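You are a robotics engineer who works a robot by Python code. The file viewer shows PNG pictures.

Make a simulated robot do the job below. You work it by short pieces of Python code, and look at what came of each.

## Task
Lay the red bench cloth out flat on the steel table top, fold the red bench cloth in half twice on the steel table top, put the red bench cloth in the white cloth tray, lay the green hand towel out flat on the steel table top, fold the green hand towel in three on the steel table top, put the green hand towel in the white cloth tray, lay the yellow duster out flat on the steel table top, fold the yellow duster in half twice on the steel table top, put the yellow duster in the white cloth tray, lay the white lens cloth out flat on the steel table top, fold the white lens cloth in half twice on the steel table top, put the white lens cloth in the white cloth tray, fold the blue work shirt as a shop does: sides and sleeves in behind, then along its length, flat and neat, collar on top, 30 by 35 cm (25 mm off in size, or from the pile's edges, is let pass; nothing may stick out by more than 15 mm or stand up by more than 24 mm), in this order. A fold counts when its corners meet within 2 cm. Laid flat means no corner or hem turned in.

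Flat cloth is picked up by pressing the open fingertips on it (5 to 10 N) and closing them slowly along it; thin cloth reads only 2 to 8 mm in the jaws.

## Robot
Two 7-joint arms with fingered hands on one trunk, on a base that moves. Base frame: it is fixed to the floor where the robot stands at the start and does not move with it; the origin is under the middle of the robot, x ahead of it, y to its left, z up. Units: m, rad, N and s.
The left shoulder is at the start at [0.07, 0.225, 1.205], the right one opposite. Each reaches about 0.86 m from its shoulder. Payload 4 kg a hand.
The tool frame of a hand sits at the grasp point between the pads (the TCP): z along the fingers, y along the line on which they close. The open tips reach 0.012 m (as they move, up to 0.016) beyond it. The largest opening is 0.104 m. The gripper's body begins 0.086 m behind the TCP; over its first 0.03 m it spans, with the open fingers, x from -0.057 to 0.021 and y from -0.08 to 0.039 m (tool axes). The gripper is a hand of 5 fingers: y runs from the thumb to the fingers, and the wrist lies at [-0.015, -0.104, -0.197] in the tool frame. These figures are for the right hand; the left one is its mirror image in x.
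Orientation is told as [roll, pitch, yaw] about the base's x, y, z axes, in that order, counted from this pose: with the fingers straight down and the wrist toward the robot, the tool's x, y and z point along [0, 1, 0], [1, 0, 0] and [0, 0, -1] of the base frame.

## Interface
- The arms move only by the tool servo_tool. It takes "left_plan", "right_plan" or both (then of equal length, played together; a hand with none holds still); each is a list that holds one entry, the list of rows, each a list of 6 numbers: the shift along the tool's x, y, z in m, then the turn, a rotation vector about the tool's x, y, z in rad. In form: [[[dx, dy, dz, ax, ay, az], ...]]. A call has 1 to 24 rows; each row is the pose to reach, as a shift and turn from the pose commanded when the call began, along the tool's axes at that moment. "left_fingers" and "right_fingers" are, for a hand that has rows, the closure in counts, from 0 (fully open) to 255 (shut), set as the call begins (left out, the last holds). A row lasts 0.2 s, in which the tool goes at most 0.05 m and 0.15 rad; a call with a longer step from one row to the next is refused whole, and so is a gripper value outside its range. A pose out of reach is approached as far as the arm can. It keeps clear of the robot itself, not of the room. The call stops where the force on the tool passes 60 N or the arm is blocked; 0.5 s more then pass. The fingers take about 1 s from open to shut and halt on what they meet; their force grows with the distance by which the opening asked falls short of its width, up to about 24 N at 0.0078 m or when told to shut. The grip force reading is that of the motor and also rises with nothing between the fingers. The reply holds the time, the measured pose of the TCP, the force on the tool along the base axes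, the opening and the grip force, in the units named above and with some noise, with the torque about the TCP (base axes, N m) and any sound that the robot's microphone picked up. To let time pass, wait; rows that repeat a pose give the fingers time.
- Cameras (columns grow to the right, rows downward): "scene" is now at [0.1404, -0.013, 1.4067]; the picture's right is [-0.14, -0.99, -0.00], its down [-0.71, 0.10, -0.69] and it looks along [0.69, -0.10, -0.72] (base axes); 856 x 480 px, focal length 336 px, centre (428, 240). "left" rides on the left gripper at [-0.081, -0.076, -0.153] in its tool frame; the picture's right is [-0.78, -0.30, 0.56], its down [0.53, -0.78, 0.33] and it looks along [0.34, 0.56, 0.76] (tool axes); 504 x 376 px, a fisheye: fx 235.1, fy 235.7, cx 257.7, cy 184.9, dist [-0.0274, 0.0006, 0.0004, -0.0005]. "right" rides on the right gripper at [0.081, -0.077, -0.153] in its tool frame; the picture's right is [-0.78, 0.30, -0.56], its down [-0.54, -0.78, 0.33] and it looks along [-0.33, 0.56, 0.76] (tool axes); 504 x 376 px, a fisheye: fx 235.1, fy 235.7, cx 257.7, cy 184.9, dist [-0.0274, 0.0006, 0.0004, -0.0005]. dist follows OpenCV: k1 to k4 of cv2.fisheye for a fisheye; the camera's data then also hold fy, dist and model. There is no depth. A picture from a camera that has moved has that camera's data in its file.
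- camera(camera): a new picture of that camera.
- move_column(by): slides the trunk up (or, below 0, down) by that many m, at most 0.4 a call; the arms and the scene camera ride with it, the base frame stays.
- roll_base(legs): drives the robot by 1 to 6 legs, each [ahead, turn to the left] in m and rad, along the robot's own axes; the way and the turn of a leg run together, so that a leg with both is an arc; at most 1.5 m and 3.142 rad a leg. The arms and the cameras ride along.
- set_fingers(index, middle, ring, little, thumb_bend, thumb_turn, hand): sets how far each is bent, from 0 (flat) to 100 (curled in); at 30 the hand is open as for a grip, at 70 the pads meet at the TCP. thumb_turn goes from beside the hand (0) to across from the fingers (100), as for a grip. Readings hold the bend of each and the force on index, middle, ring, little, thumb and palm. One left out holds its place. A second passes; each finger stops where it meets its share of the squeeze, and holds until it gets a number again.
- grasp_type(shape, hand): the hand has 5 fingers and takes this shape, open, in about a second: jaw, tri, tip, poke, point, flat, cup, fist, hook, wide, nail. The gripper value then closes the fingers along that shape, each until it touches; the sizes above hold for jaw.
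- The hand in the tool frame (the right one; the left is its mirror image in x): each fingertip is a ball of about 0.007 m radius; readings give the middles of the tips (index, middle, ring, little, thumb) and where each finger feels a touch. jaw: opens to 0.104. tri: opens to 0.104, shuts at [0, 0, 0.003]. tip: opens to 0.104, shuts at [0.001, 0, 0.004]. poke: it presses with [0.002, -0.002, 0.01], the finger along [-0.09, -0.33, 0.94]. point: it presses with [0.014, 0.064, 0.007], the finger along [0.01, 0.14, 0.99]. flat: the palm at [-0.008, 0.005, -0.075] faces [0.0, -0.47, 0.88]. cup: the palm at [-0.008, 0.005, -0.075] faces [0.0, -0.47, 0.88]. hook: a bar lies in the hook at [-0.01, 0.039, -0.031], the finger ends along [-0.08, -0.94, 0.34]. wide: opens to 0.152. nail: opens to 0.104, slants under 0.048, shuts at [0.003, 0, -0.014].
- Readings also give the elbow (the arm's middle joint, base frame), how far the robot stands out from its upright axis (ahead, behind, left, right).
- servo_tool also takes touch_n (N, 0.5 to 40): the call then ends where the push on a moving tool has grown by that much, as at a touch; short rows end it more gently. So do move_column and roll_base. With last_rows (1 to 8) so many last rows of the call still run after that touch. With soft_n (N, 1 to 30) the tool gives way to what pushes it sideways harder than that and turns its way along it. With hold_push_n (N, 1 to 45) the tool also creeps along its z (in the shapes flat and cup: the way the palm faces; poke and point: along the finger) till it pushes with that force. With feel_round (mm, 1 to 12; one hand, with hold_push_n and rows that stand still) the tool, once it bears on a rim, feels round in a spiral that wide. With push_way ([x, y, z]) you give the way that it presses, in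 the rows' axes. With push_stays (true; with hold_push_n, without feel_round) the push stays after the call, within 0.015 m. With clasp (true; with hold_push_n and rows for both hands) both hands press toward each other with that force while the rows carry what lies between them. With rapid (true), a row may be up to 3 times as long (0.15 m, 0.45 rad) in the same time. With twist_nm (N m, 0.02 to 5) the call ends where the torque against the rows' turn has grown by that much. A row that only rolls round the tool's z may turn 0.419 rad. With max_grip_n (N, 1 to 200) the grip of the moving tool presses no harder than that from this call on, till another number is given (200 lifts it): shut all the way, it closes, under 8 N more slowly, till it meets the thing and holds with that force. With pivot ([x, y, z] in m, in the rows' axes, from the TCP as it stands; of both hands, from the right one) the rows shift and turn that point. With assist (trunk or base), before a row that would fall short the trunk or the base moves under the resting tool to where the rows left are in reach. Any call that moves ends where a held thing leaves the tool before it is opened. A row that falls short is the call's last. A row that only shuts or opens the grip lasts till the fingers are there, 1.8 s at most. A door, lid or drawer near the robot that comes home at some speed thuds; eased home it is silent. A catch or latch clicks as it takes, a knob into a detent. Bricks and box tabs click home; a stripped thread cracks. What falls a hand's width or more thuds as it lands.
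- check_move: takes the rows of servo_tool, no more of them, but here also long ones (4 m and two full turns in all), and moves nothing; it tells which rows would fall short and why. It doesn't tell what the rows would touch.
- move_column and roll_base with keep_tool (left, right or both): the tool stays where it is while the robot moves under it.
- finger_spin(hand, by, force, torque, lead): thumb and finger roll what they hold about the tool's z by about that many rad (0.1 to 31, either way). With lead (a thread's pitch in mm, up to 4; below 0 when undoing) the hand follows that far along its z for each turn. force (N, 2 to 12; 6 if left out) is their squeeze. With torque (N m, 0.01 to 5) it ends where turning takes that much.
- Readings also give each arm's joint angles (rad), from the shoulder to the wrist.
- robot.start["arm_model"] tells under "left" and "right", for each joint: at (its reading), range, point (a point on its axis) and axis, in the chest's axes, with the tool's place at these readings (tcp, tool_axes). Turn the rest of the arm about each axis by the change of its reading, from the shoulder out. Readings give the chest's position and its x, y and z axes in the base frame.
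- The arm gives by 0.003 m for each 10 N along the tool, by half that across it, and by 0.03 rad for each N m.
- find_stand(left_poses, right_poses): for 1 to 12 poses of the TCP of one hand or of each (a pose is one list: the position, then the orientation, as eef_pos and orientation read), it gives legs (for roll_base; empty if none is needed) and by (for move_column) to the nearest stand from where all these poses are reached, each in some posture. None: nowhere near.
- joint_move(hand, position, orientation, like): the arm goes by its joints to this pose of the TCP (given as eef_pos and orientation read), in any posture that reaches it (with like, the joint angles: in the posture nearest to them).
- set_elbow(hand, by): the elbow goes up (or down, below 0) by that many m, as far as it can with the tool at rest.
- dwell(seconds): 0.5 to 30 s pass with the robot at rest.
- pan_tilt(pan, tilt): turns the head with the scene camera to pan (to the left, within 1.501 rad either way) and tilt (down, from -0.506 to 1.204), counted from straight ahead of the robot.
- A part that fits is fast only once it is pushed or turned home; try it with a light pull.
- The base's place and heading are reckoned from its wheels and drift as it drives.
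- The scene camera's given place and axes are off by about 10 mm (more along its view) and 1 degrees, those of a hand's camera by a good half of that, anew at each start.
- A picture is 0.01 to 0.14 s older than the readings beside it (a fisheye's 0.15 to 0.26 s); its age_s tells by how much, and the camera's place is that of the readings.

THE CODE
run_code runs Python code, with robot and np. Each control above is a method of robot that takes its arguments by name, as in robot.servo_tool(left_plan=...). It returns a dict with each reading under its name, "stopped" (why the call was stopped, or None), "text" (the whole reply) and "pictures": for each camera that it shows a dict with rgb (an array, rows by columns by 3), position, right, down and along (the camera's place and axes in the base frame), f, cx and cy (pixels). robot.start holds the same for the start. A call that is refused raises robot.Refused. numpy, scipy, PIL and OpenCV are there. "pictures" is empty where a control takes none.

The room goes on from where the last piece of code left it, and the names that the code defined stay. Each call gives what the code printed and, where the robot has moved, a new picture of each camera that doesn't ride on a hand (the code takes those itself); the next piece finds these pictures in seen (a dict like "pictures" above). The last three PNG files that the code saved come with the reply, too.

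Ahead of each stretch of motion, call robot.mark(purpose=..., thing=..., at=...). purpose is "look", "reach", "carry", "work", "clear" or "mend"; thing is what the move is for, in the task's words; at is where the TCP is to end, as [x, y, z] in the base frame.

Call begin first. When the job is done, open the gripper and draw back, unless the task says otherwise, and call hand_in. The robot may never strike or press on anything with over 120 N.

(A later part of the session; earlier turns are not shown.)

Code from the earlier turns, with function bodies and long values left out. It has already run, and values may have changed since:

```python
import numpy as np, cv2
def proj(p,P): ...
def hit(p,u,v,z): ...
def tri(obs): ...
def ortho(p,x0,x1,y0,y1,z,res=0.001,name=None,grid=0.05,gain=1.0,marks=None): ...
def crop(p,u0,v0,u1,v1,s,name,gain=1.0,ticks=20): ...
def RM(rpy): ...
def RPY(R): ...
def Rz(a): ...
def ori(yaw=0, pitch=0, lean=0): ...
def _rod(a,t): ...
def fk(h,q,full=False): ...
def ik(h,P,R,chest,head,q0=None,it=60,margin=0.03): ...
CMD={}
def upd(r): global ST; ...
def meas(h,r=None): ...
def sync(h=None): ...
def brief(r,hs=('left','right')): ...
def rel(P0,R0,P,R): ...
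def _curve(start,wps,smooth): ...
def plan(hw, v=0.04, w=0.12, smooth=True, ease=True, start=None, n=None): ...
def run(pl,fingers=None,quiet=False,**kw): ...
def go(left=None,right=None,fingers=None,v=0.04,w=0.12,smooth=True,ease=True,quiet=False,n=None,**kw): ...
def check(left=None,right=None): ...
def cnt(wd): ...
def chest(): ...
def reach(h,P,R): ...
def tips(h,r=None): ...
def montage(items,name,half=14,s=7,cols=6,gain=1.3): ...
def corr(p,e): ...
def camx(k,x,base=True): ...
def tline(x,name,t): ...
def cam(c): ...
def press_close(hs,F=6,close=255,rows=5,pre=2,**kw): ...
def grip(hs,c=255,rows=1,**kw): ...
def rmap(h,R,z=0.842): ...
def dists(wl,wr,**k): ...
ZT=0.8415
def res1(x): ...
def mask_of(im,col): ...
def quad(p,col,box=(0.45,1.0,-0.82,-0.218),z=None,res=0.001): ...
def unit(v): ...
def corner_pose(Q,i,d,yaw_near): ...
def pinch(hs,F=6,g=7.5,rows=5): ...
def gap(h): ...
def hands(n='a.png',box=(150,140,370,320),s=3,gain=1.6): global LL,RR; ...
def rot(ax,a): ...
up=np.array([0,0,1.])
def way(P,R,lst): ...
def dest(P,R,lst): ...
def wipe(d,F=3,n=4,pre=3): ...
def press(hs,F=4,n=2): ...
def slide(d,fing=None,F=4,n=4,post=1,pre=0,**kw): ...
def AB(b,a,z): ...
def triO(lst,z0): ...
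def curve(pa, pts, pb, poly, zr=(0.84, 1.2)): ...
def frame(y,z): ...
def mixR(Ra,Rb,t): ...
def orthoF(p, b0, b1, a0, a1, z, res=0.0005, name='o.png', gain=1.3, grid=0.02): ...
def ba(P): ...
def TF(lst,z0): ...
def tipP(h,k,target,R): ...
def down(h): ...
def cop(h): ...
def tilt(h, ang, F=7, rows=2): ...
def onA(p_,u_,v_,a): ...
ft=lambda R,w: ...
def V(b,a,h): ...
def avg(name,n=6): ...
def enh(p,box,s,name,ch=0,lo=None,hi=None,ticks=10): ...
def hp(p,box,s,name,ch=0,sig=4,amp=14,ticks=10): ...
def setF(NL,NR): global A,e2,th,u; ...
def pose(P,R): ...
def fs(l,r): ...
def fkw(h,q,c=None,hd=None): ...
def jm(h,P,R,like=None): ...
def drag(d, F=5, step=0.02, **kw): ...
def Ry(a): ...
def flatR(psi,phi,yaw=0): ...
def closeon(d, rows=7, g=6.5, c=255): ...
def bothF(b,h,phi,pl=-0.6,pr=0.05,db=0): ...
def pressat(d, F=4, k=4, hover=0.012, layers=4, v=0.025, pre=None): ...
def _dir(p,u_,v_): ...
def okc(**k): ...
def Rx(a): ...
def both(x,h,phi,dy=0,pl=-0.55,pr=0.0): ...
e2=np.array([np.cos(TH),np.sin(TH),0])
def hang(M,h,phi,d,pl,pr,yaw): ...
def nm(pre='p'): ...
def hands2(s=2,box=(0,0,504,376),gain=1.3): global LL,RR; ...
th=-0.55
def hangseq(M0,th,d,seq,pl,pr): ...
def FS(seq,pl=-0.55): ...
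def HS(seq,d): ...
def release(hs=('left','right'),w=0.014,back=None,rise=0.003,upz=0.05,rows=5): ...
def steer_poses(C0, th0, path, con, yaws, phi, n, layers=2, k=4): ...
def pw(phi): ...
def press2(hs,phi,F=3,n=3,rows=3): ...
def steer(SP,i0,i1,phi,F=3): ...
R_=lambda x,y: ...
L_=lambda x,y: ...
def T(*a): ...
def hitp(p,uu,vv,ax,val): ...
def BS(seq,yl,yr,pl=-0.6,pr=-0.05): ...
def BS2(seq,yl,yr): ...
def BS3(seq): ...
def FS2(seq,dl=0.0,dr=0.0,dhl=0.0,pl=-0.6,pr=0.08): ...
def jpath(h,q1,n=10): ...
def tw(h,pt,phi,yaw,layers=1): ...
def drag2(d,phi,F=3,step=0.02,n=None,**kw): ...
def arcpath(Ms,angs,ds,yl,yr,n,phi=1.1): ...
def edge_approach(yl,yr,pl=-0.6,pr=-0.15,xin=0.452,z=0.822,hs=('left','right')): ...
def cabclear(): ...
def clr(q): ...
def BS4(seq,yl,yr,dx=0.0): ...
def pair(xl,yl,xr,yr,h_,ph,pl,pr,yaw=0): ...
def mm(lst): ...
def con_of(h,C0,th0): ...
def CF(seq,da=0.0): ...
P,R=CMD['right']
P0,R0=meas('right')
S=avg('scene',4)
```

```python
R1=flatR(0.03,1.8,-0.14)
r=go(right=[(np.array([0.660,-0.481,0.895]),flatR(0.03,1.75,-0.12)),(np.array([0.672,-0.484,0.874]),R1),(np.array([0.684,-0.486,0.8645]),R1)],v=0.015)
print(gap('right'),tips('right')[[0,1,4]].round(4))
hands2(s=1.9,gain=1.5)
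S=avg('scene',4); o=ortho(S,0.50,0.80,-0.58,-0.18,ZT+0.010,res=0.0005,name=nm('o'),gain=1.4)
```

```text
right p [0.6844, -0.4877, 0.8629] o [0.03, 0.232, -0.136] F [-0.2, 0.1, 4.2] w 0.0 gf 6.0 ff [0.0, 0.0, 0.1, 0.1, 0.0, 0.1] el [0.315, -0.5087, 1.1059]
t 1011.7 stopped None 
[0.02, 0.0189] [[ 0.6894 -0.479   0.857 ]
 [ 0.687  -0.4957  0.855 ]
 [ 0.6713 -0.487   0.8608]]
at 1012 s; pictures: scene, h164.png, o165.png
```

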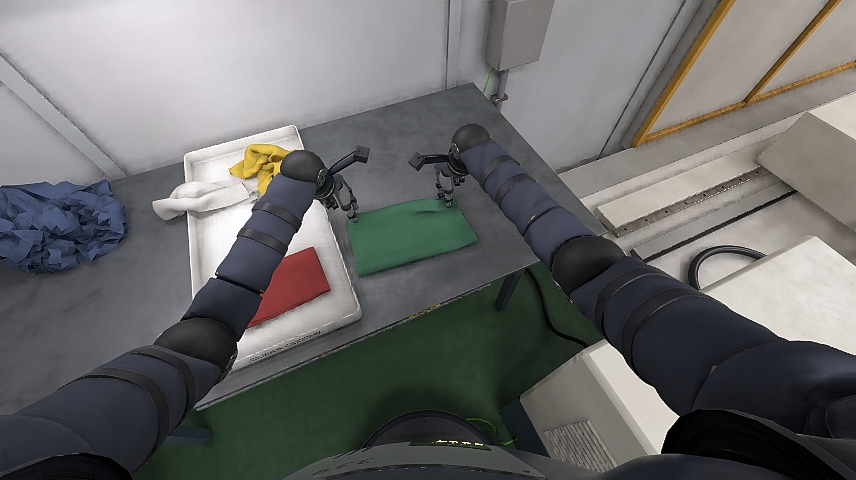

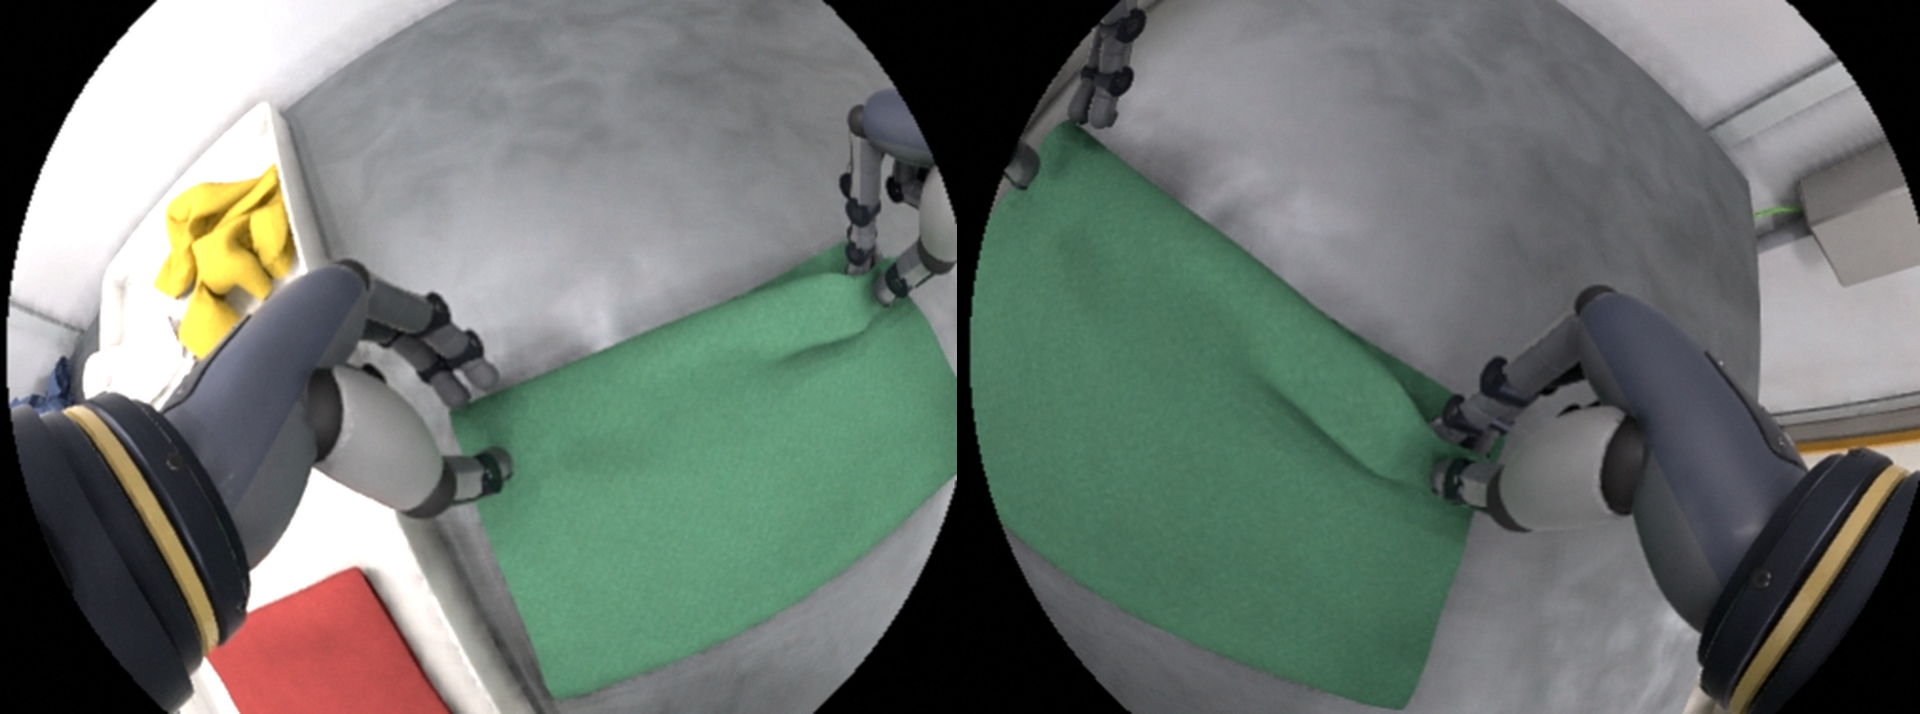

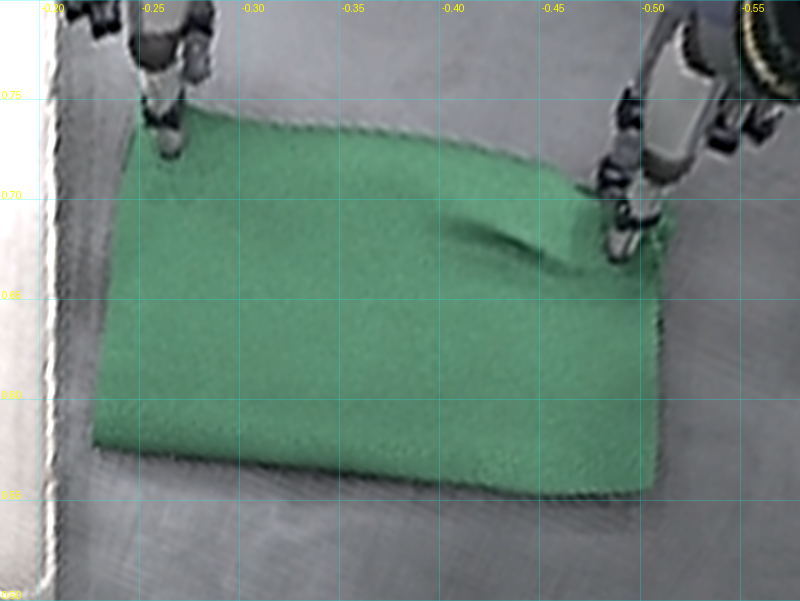

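```python
m=mm([('Fr',L_(840,243),0.004),('Fr2',L_(760,287),0.004),('Fr3',R_(1448,392),0.004),('c2R',R_(1405,708),0.010),('c2L',L_(553,697),0.010)])
L=avg('left',4); Rr_=avg('right',4)
crop(L,390,90,504,230,7,nm('c'),gain=1.8); crop(Rr_,150,170,320,376,5,nm('c'),gain=1.9)
```

```text
Fr [ 0.7064 -0.4914  0.8455]
Fr2 [ 0.7142 -0.4248  0.8455]
Fr3 [ 0.7067 -0.4807  0.8455]
c2R [ 0.5498 -0.5074  0.8515]
c2L [ 0.5814 -0.2229  0.8515]
at 1012 s; pictures: c166.png, c167.png
```

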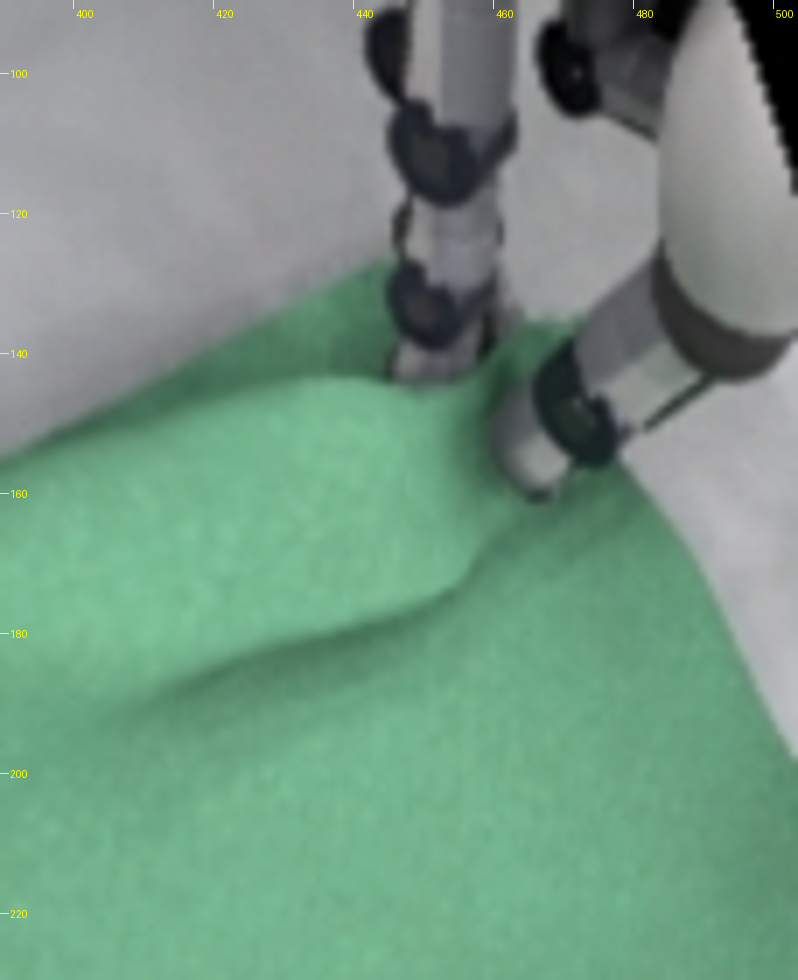

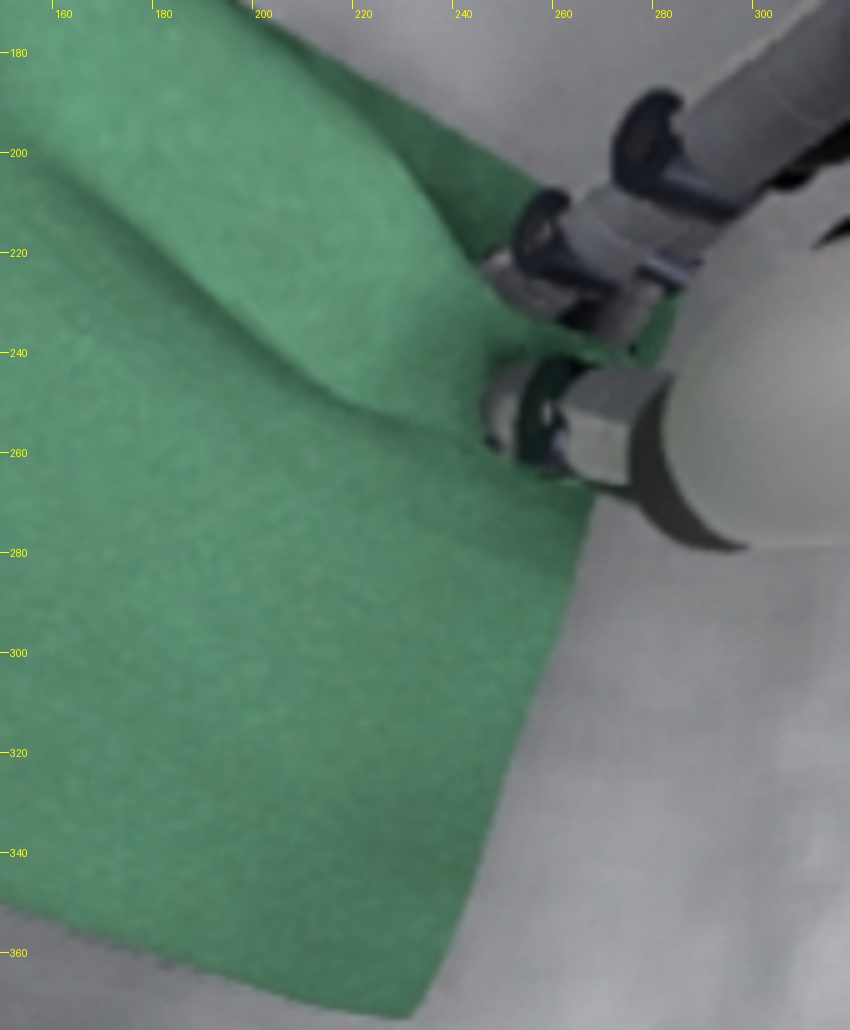

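```python
robot.mark(purpose='clear',thing='green hand towel',at=[0.70,-0.488,0.885])
P,R=CMD['right']
r=go(right=[(P+up*0.005,R)],n=1,quiet=True)
release(hs=('right',),w=0.024,rise=0.002,rows=3)
P,R=CMD['right']
r=go(right=[(P+e2*0.012+up*0.004,R),(P+e2*0.018+up*0.018,R)],n=3)
hands2(s=1.9,gain=1.5)
S=avg('scene',4); o=ortho(S,0.50,0.80,-0.58,-0.18,ZT+0.010,res=0.0005,name=nm('o'),gain=1.4)
```

```text
[[0.04, 0.0412]]
right p [0.7027, -0.4898, 0.887] o [0.03, 0.23, -0.138] F [-0.3, -1.0, 0.8] w 0.0252 gf 0.1 ff [0.1, 0.0, 0.0, 0.0, 0.0, 0.1] el [0.3341, -0.5056, 1.1239]
t 1014.7 stopped None
at 1015 s; pictures: scene, h168.png, o169.png
```

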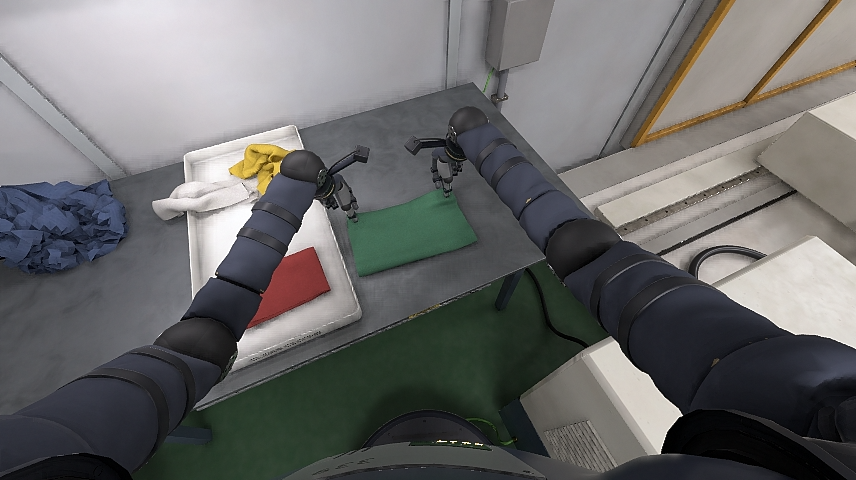

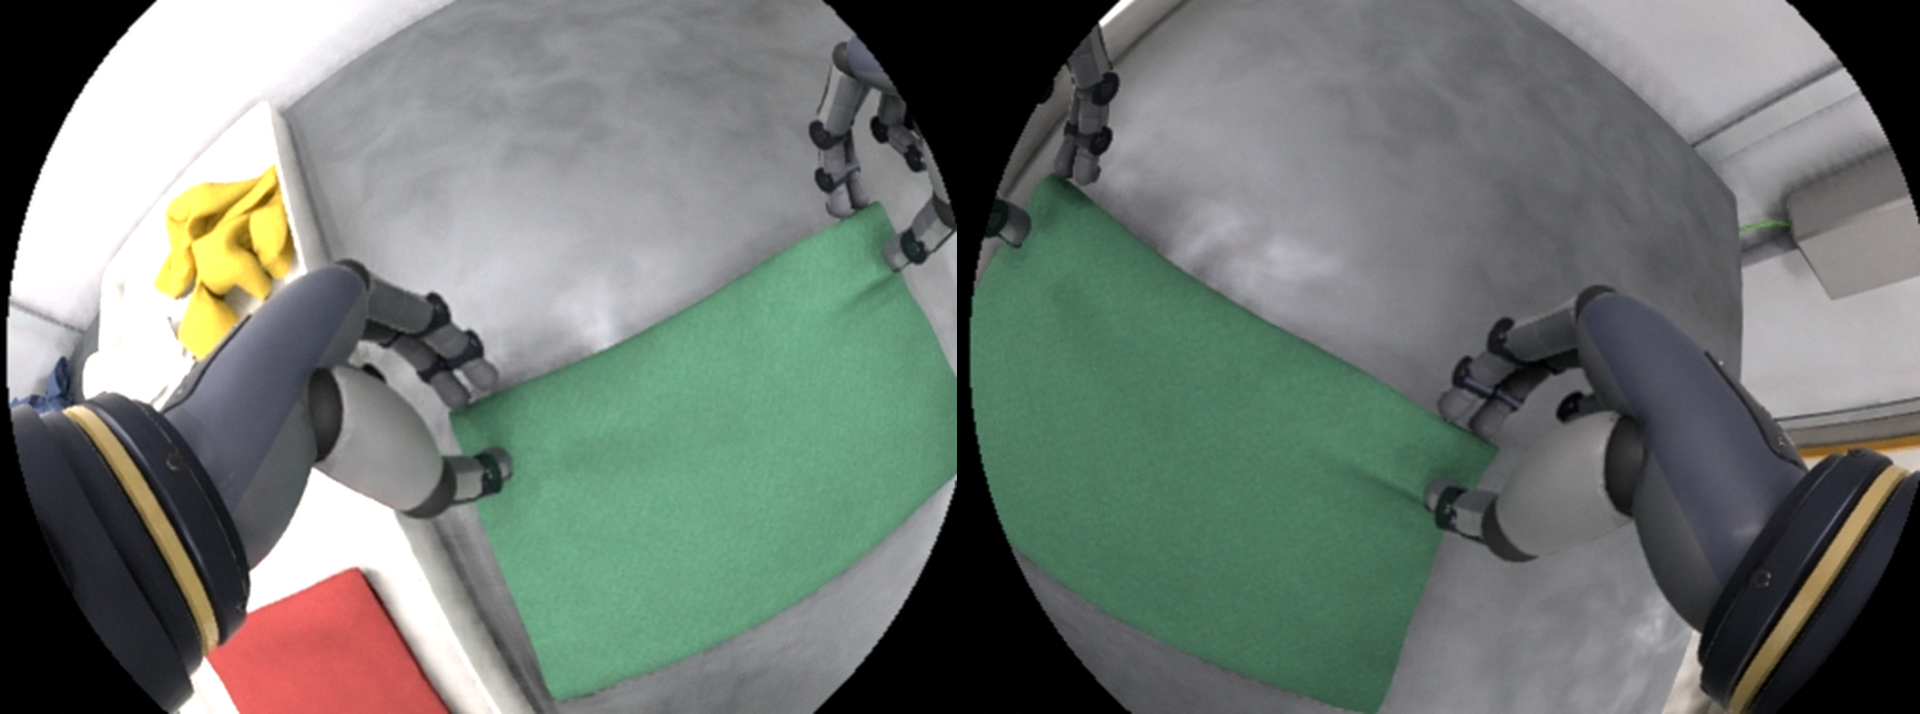

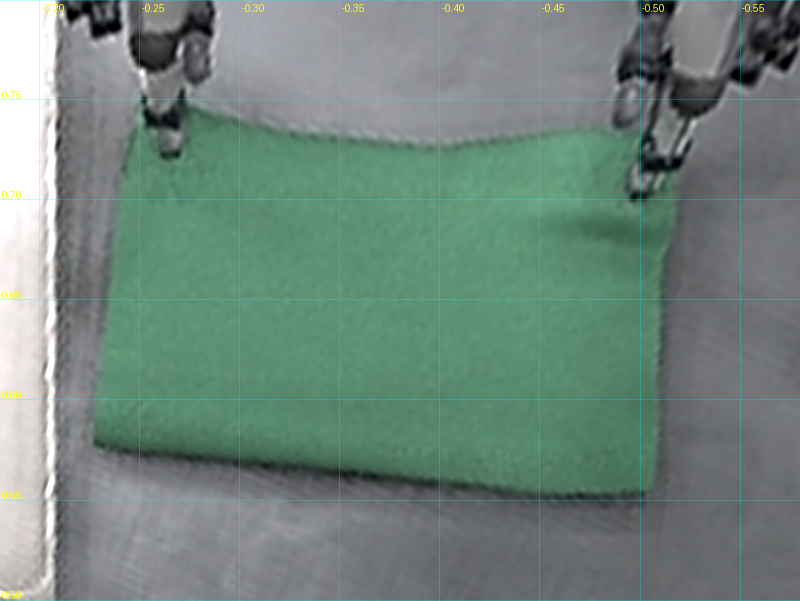

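```python
a_=T(L_(451,411),R_(1053,176)); b_=T(L_(877,202),R_(1498,450))
c_=T(L_(640,333),(S,399,205))
L=avg('left',4); Rr_=avg('right',4)
crop(L,400,80,504,200,7,nm('c'),gain=1.8)
```

```text
[ 0.7421 -0.251   0.8622] [0.0006, 0.0006]
[ 0.7076 -0.5105  0.8778] [0.0009, 0.0009]
[ 0.7294 -0.3663  0.847 ] [0.0134, 0.0134]
at 1015 s; pictures: c170.png
```

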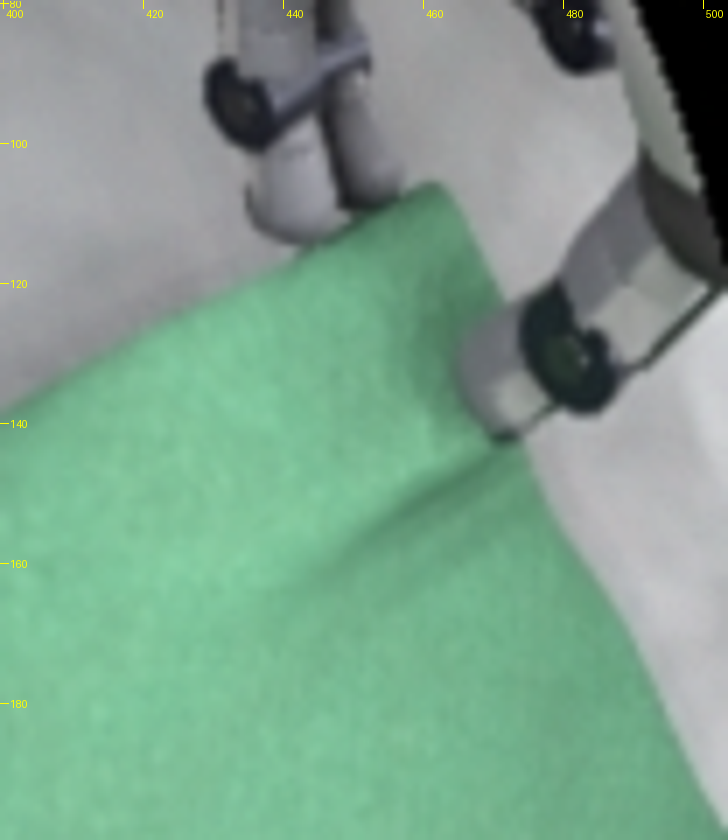

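```python
cl=np.array([0.648,-0.275]); cr=np.array([0.624,-0.465])
Rl=flatR(0,1.15,-0.35); Rr=flatR(0,1.15,0.3)
tl=np.array([0.0004,-0.016,0.003])
PL=np.r_[cl,ZT+0.055]-Rl@tl; PR=np.r_[cr,ZT+0.055]-Rr@tl
P0,R0=meas('left'); P1,R1=meas('right')
WL=[(P0+e2*0.006+up*0.012,R0),(P0+up*0.04-e2*0.01,flatR(-0.15,1.6,-0.15)),(PL,Rl)]
WR=[(P1+e2*0.012+up*0.010,R1),(P1+up*0.04+e2*0.0,flatR(0.02,1.6,0.0)),(PR,Rr)]
robot.mark(purpose='reach',thing='green hand towel',at=PL.tolist())
r=go(left=WL,right=WR,fingers={'left':cnt(0.02),'right':cnt(0.02)})
hands2(s=1.9,gain=1.5)
S=avg('scene',4); o=ortho(S,0.50,0.80,-0.58,-0.18,ZT+0.010,res=0.0005,name=nm('o'),gain=1.4)
```

```text
left p [0.6578, -0.2791, 0.9091] o [0.0, -0.418, -0.353] F [0.4, -1.1, -0.2] w 0.0205 gf 0.1 ff [0.1, 0.0, 0.0, 0.0, 0.0, 0.1] el [0.3556, 0.0695, 1.0154]
right p [0.6367, -0.461, 0.9042] o [0.005, -0.425, 0.294] F [0.8, -0.2, 0.0] w 0.0196 gf 0.1 ff [0.1, 0.0, 0.1, 0.0, 0.0, 0.1] el [0.1671, -0.5666, 1.0471]
t 1017.0 stopped None
at 1017 s; pictures: scene, h171.png, o172.png
```

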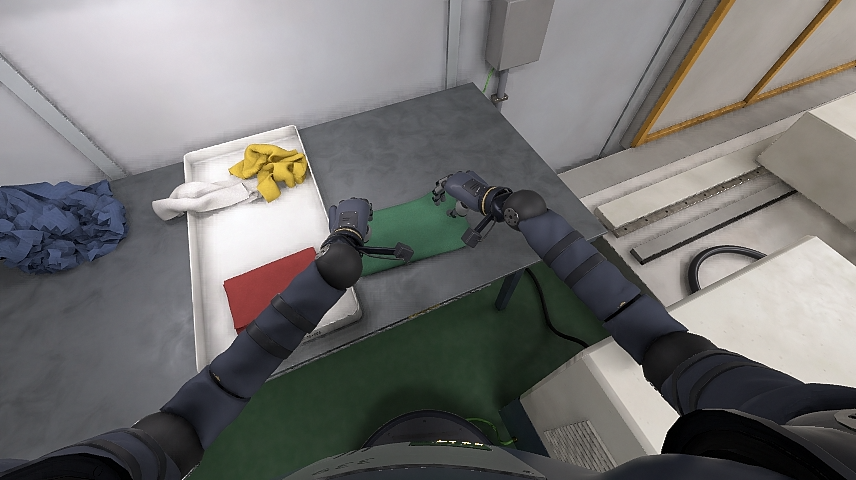

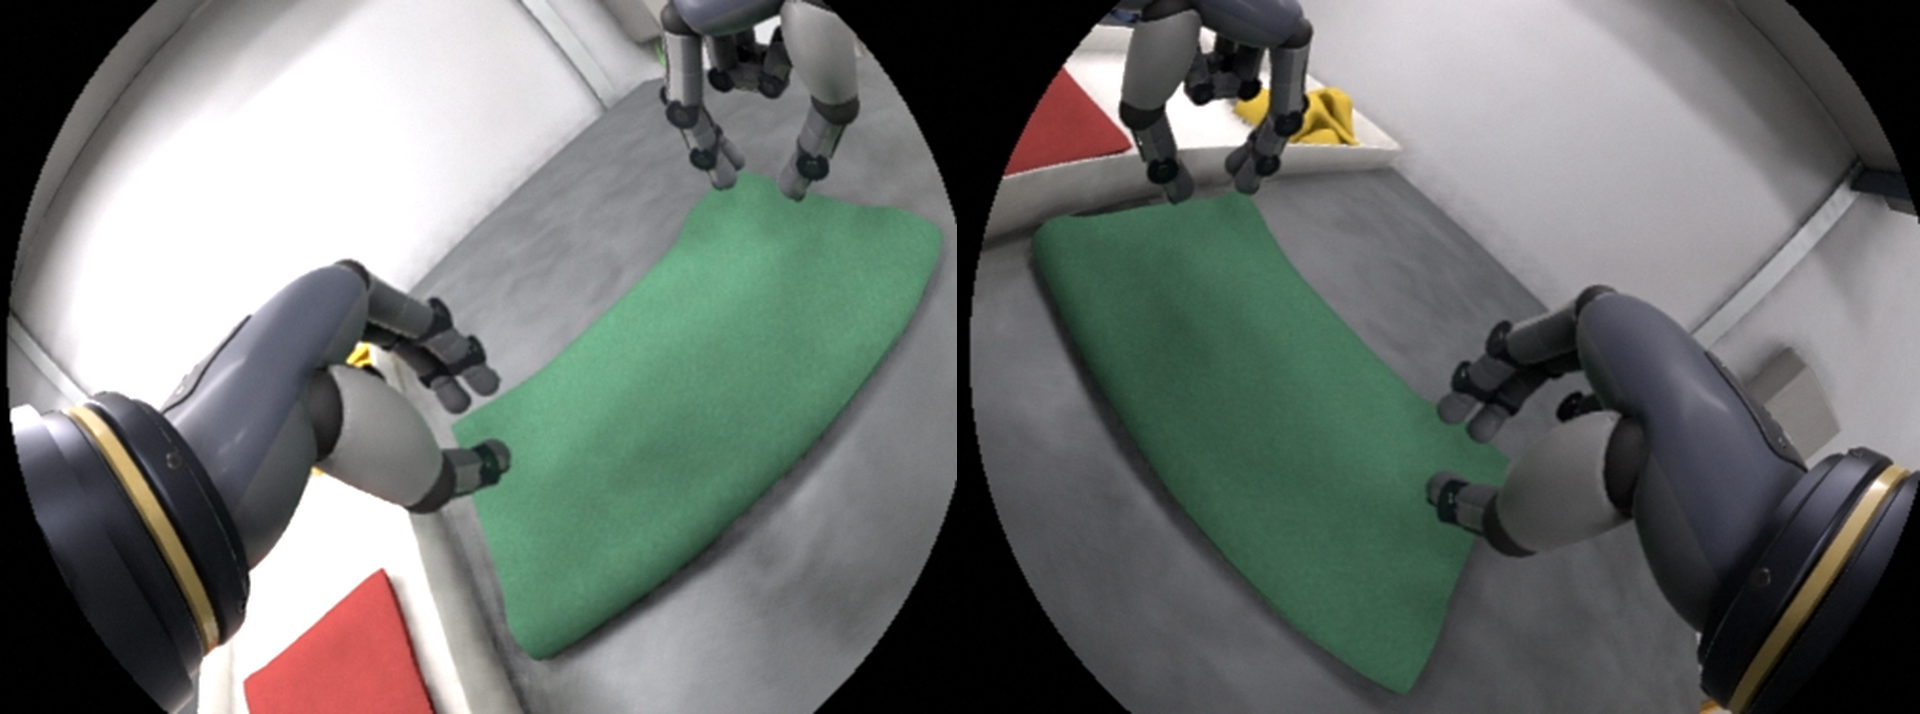

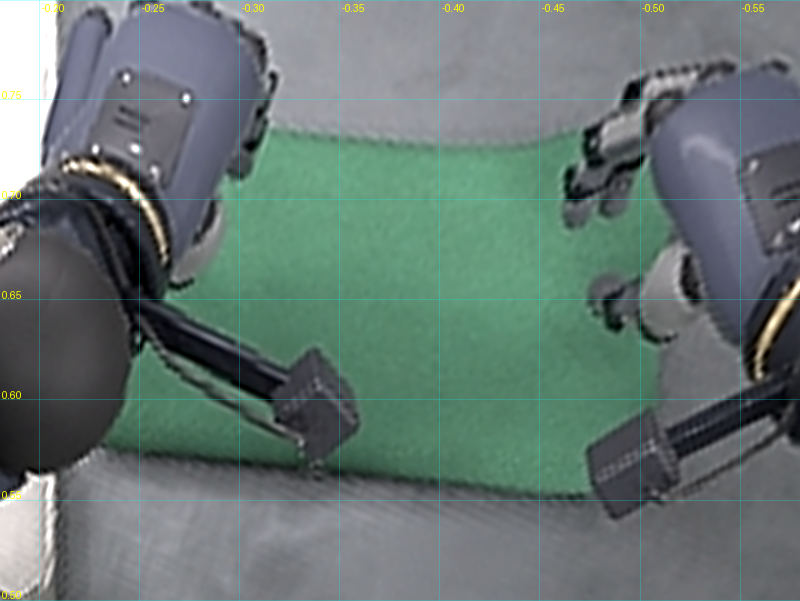

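```python
print('far L'); T(L_(451,428),R_(1245,192))
print('far R'); T(L_(745,174),R_(1510,458))
print('near L'); T(L_(537,660),R_(1032,240))
print('near R'); T(L_(942,232),R_(1407,694))
L=avg('left',4); Rr_=avg('right',4)
crop(L,330,70,504,170,8,nm('c'),gain=1.8); crop(Rr_,200,190,320,376,5,nm('c'),gain=1.9)
```

```text
far L
[ 0.7471 -0.2459  0.8596] [0.0004, 0.0004]
far R
[ 0.6944 -0.5026  0.8737] [0.0051, 0.0051]
near L
[ 0.579  -0.2271  0.8468] [0.0009, 0.0009]
near R
[ 0.5529 -0.5079  0.8512] [0.0007, 0.0007]
at 1017 s; pictures: c173.png, c174.png
```

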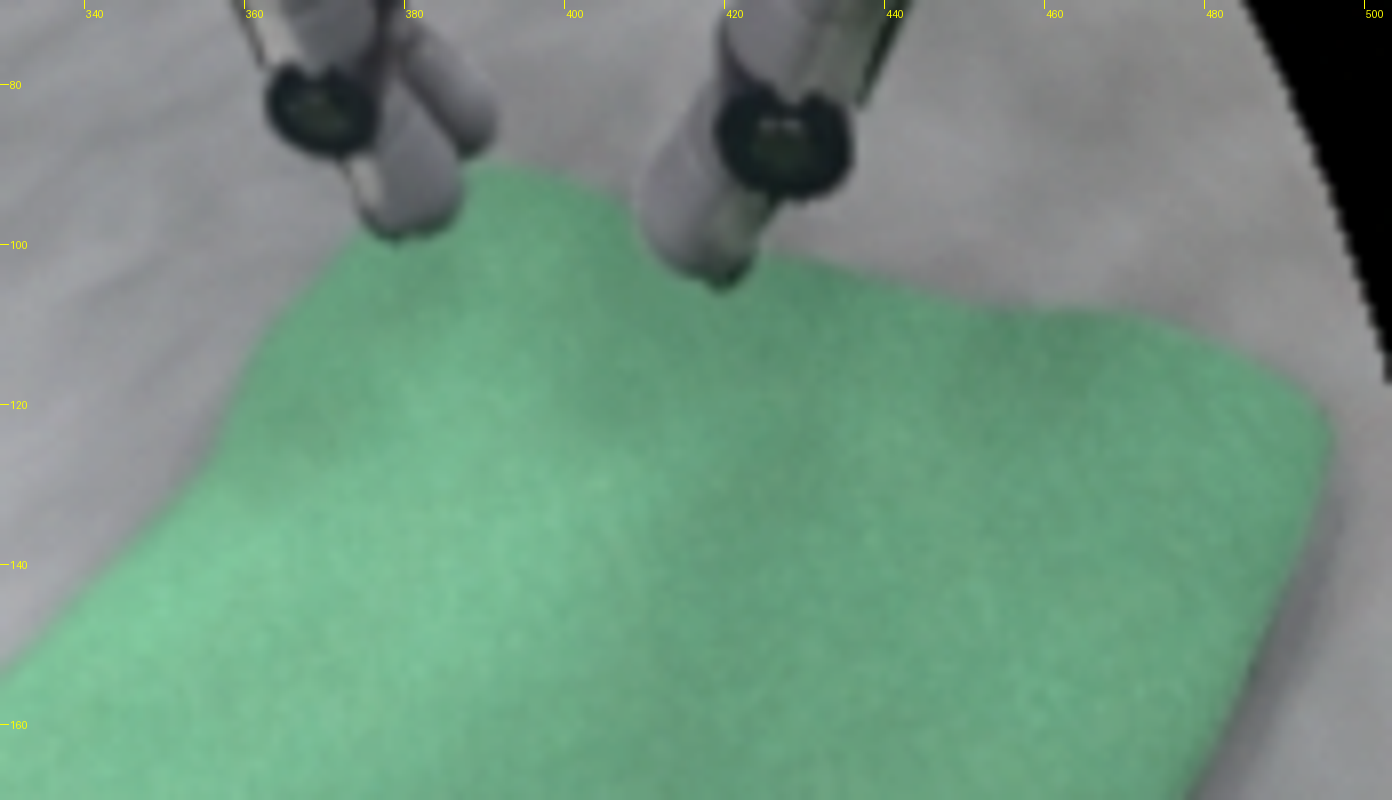

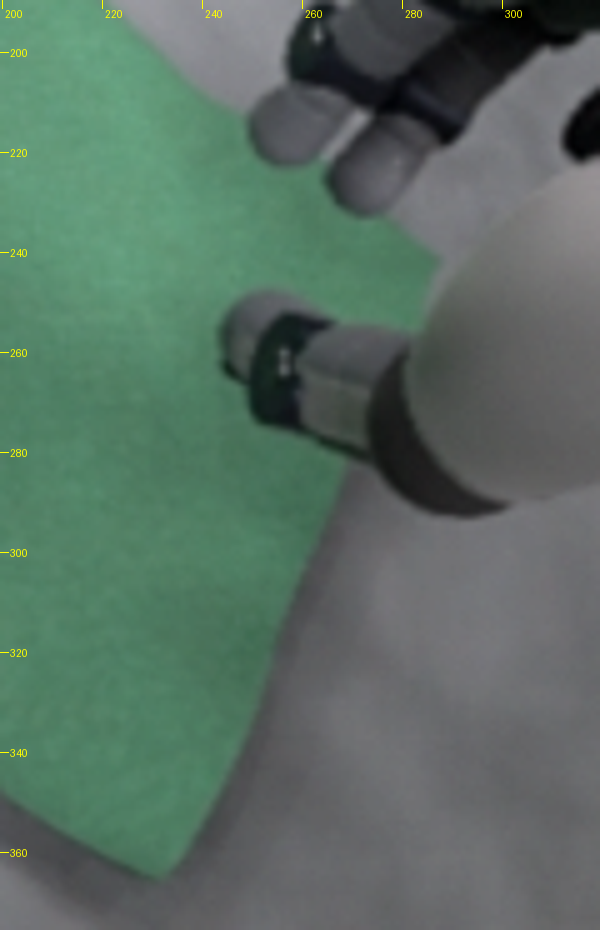

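```python
robot.mark(purpose='work',thing='green hand towel',at=[0.70,-0.488,0.866])
A1=tw('right',(0.690,-0.490),1.15,0.2,layers=10)
r=go(right=[(A1[0]+up*0.04-e2*0.015,A1[1]),(A1[0]+up*0.018,A1[1]),A1],v=0.025)
press2(['right'],1.15,F=3,n=2,rows=2); print(tips('right')[4])
hands2(s=1.9,gain=1.5)
```

```text
right p [0.7074, -0.4873, 0.8705] o [0.001, -0.418, 0.197] F [-0.5, -0.1, 1.2] w 0.0195 gf 0.0 ff [0.0, 0.1, 0.0, 0.0, 0.0, 0.0] el [0.2309, -0.5477, 1.0609]
t 1018.8 stopped None 
press [([0.7072, -0.4873, 0.8685], [0.3, 0.7, 0.8], [0.0, 0.0, 0.1, 0.0, 0.0, 0.0])]
press [([0.7072, -0.4871, 0.8681], [0.0, 0.3, 2.2], [0.1, 0.1, 0.0, 0.1, 0.1, 0.0])]
[ 0.6924 -0.49    0.858 ]
at 1020 s; pictures: scene, h175.png
```

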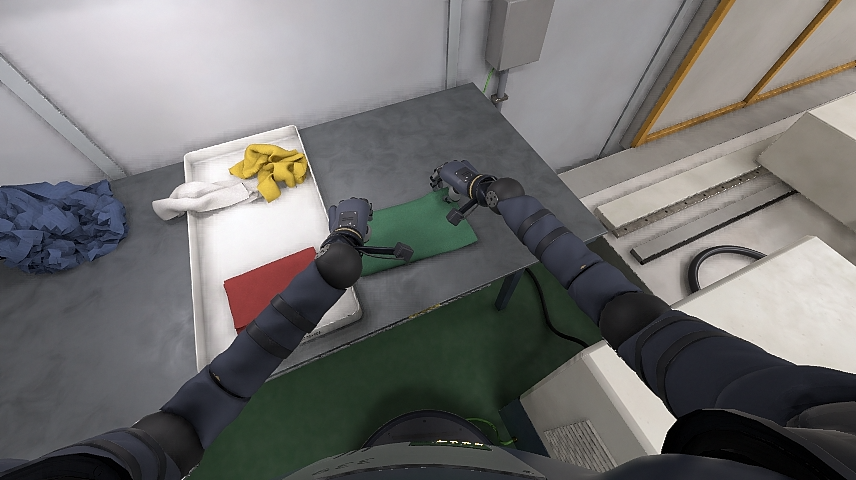

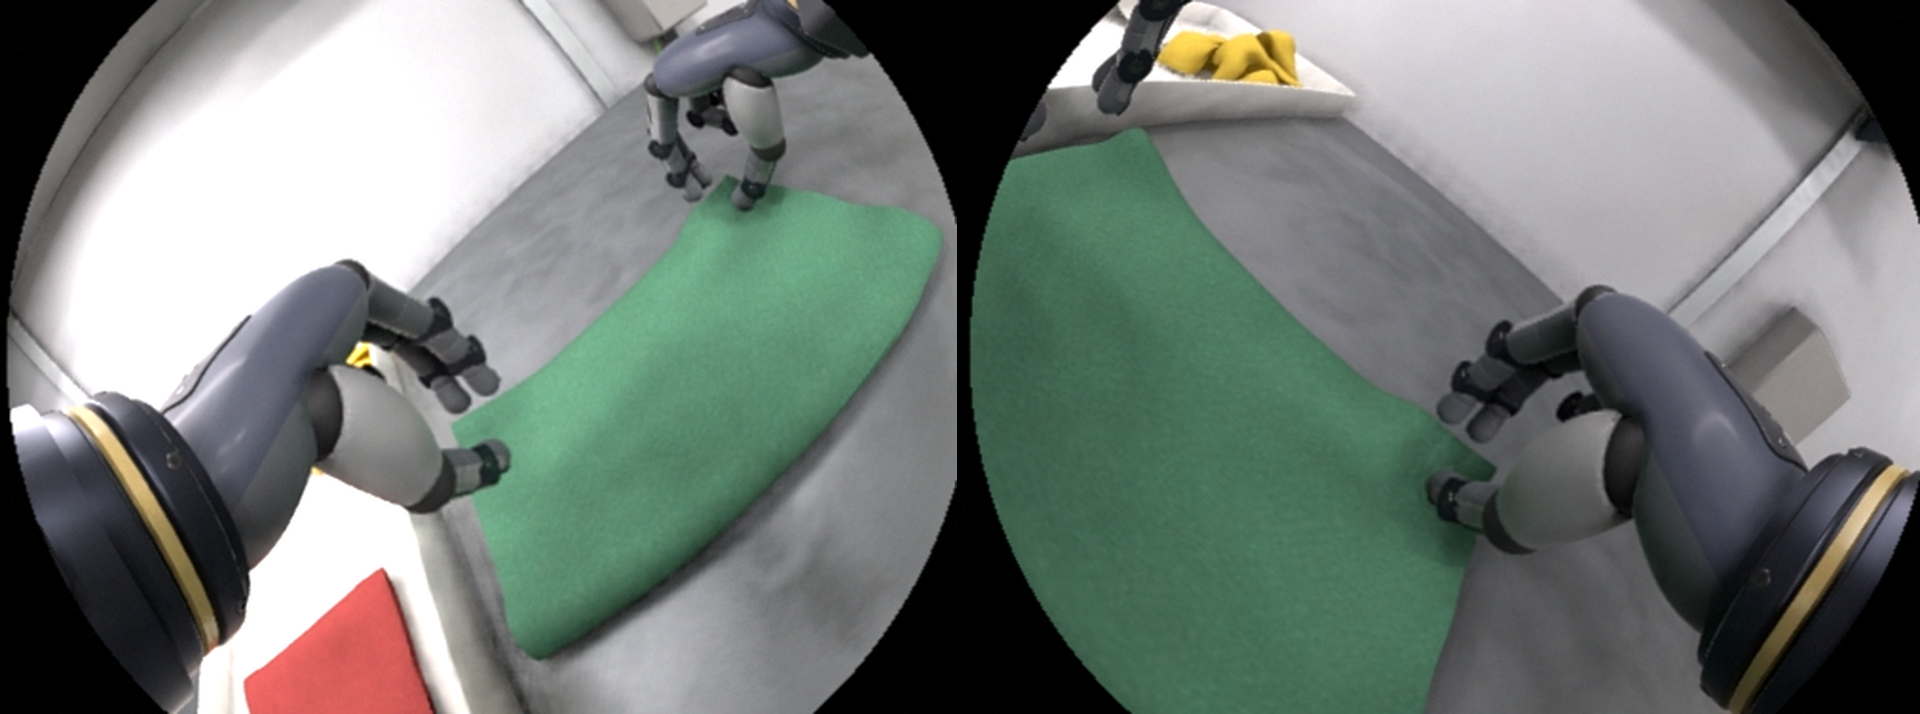

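```python
T(L_(727,176),R_(1495,468))
P1,R1=meas('right')
r=go(right=[(P1+up*0.03,R1),(PR+np.array([0.0,-0.004,0.0]),Rr)],v=0.03)
hands2(s=1.9,gain=1.5)
L=avg('left',4); Rr_=avg('right',4)
crop(L,330,70,504,170,8,nm('c'),gain=1.8)
```

```text
[ 0.726  -0.5144  0.8564] [0.0005, 0.0005]
right p [0.6364, -0.4658, 0.906] o [-0.002, -0.422, 0.3] F [-0.5, -0.8, 0.8] w 0.0199 gf 0.1 ff [0.1, 0.0, 0.1, 0.0, 0.0, 0.0] el [0.1647, -0.575, 1.0465]
t 1021.8 stopped None
at 1022 s; pictures: scene, h176.png, c177.png
```

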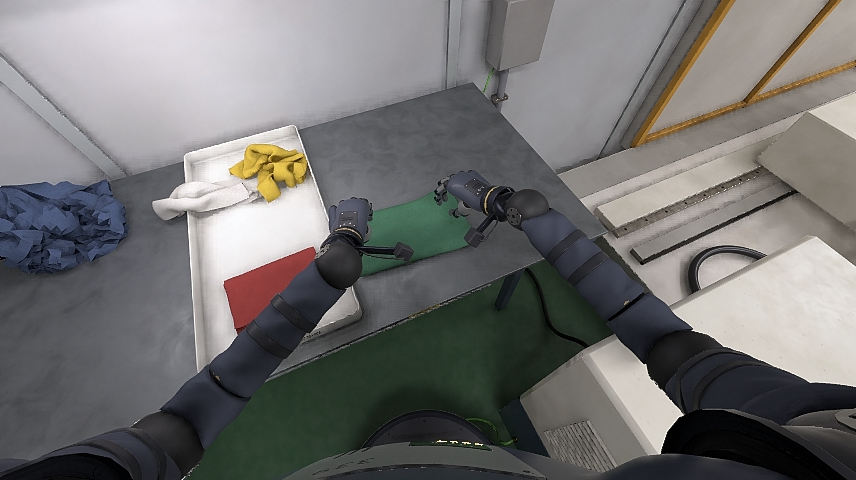

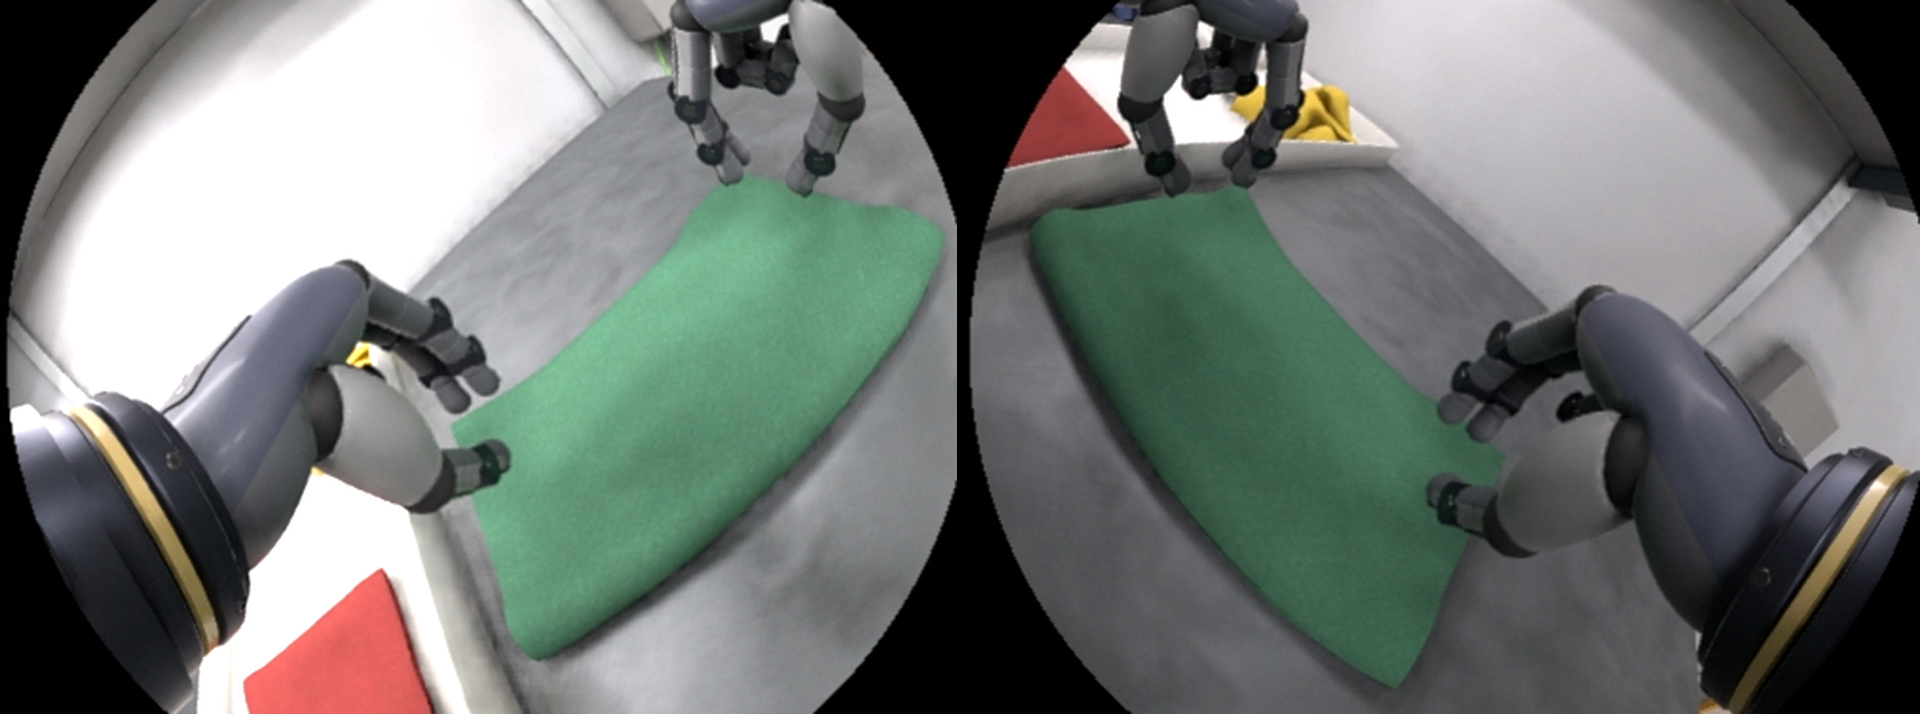

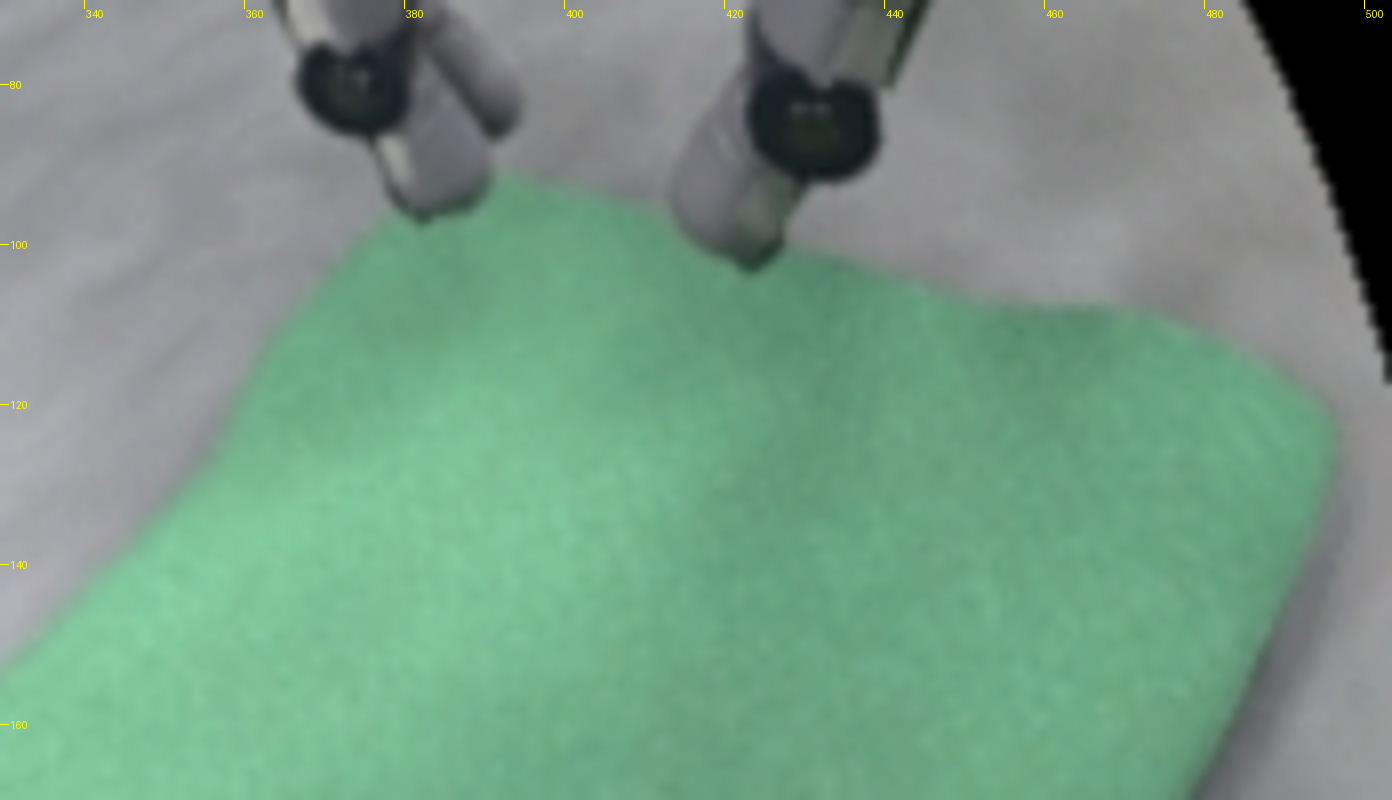

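```python
for uv in [(738,174),(730,178),(748,174)]:
    T(L_(*uv),R_(1505,457))
for z in (0.015,0.02,0.025,0.03): print(z,hit(*R_(1505,457),ZT+z).round(4))
S=avg('scene',6); crop(S,390,160,500,260,9,nm('c'),gain=1.5)
```

```text
[ 0.7059 -0.5078  0.8666] [0.004, 0.004]
[ 0.7234 -0.5145  0.8562] [0.0031, 0.0031]
[ 0.6905 -0.5018  0.8742] [0.0061, 0.0061]
0.015 [ 0.7286 -0.5162  0.8565]
0.02 [ 0.7209 -0.5132  0.8615]
0.025 [ 0.7133 -0.5102  0.8665]
0.03 [ 0.7056 -0.5073  0.8715]
at 1022 s; pictures: c178.png
```

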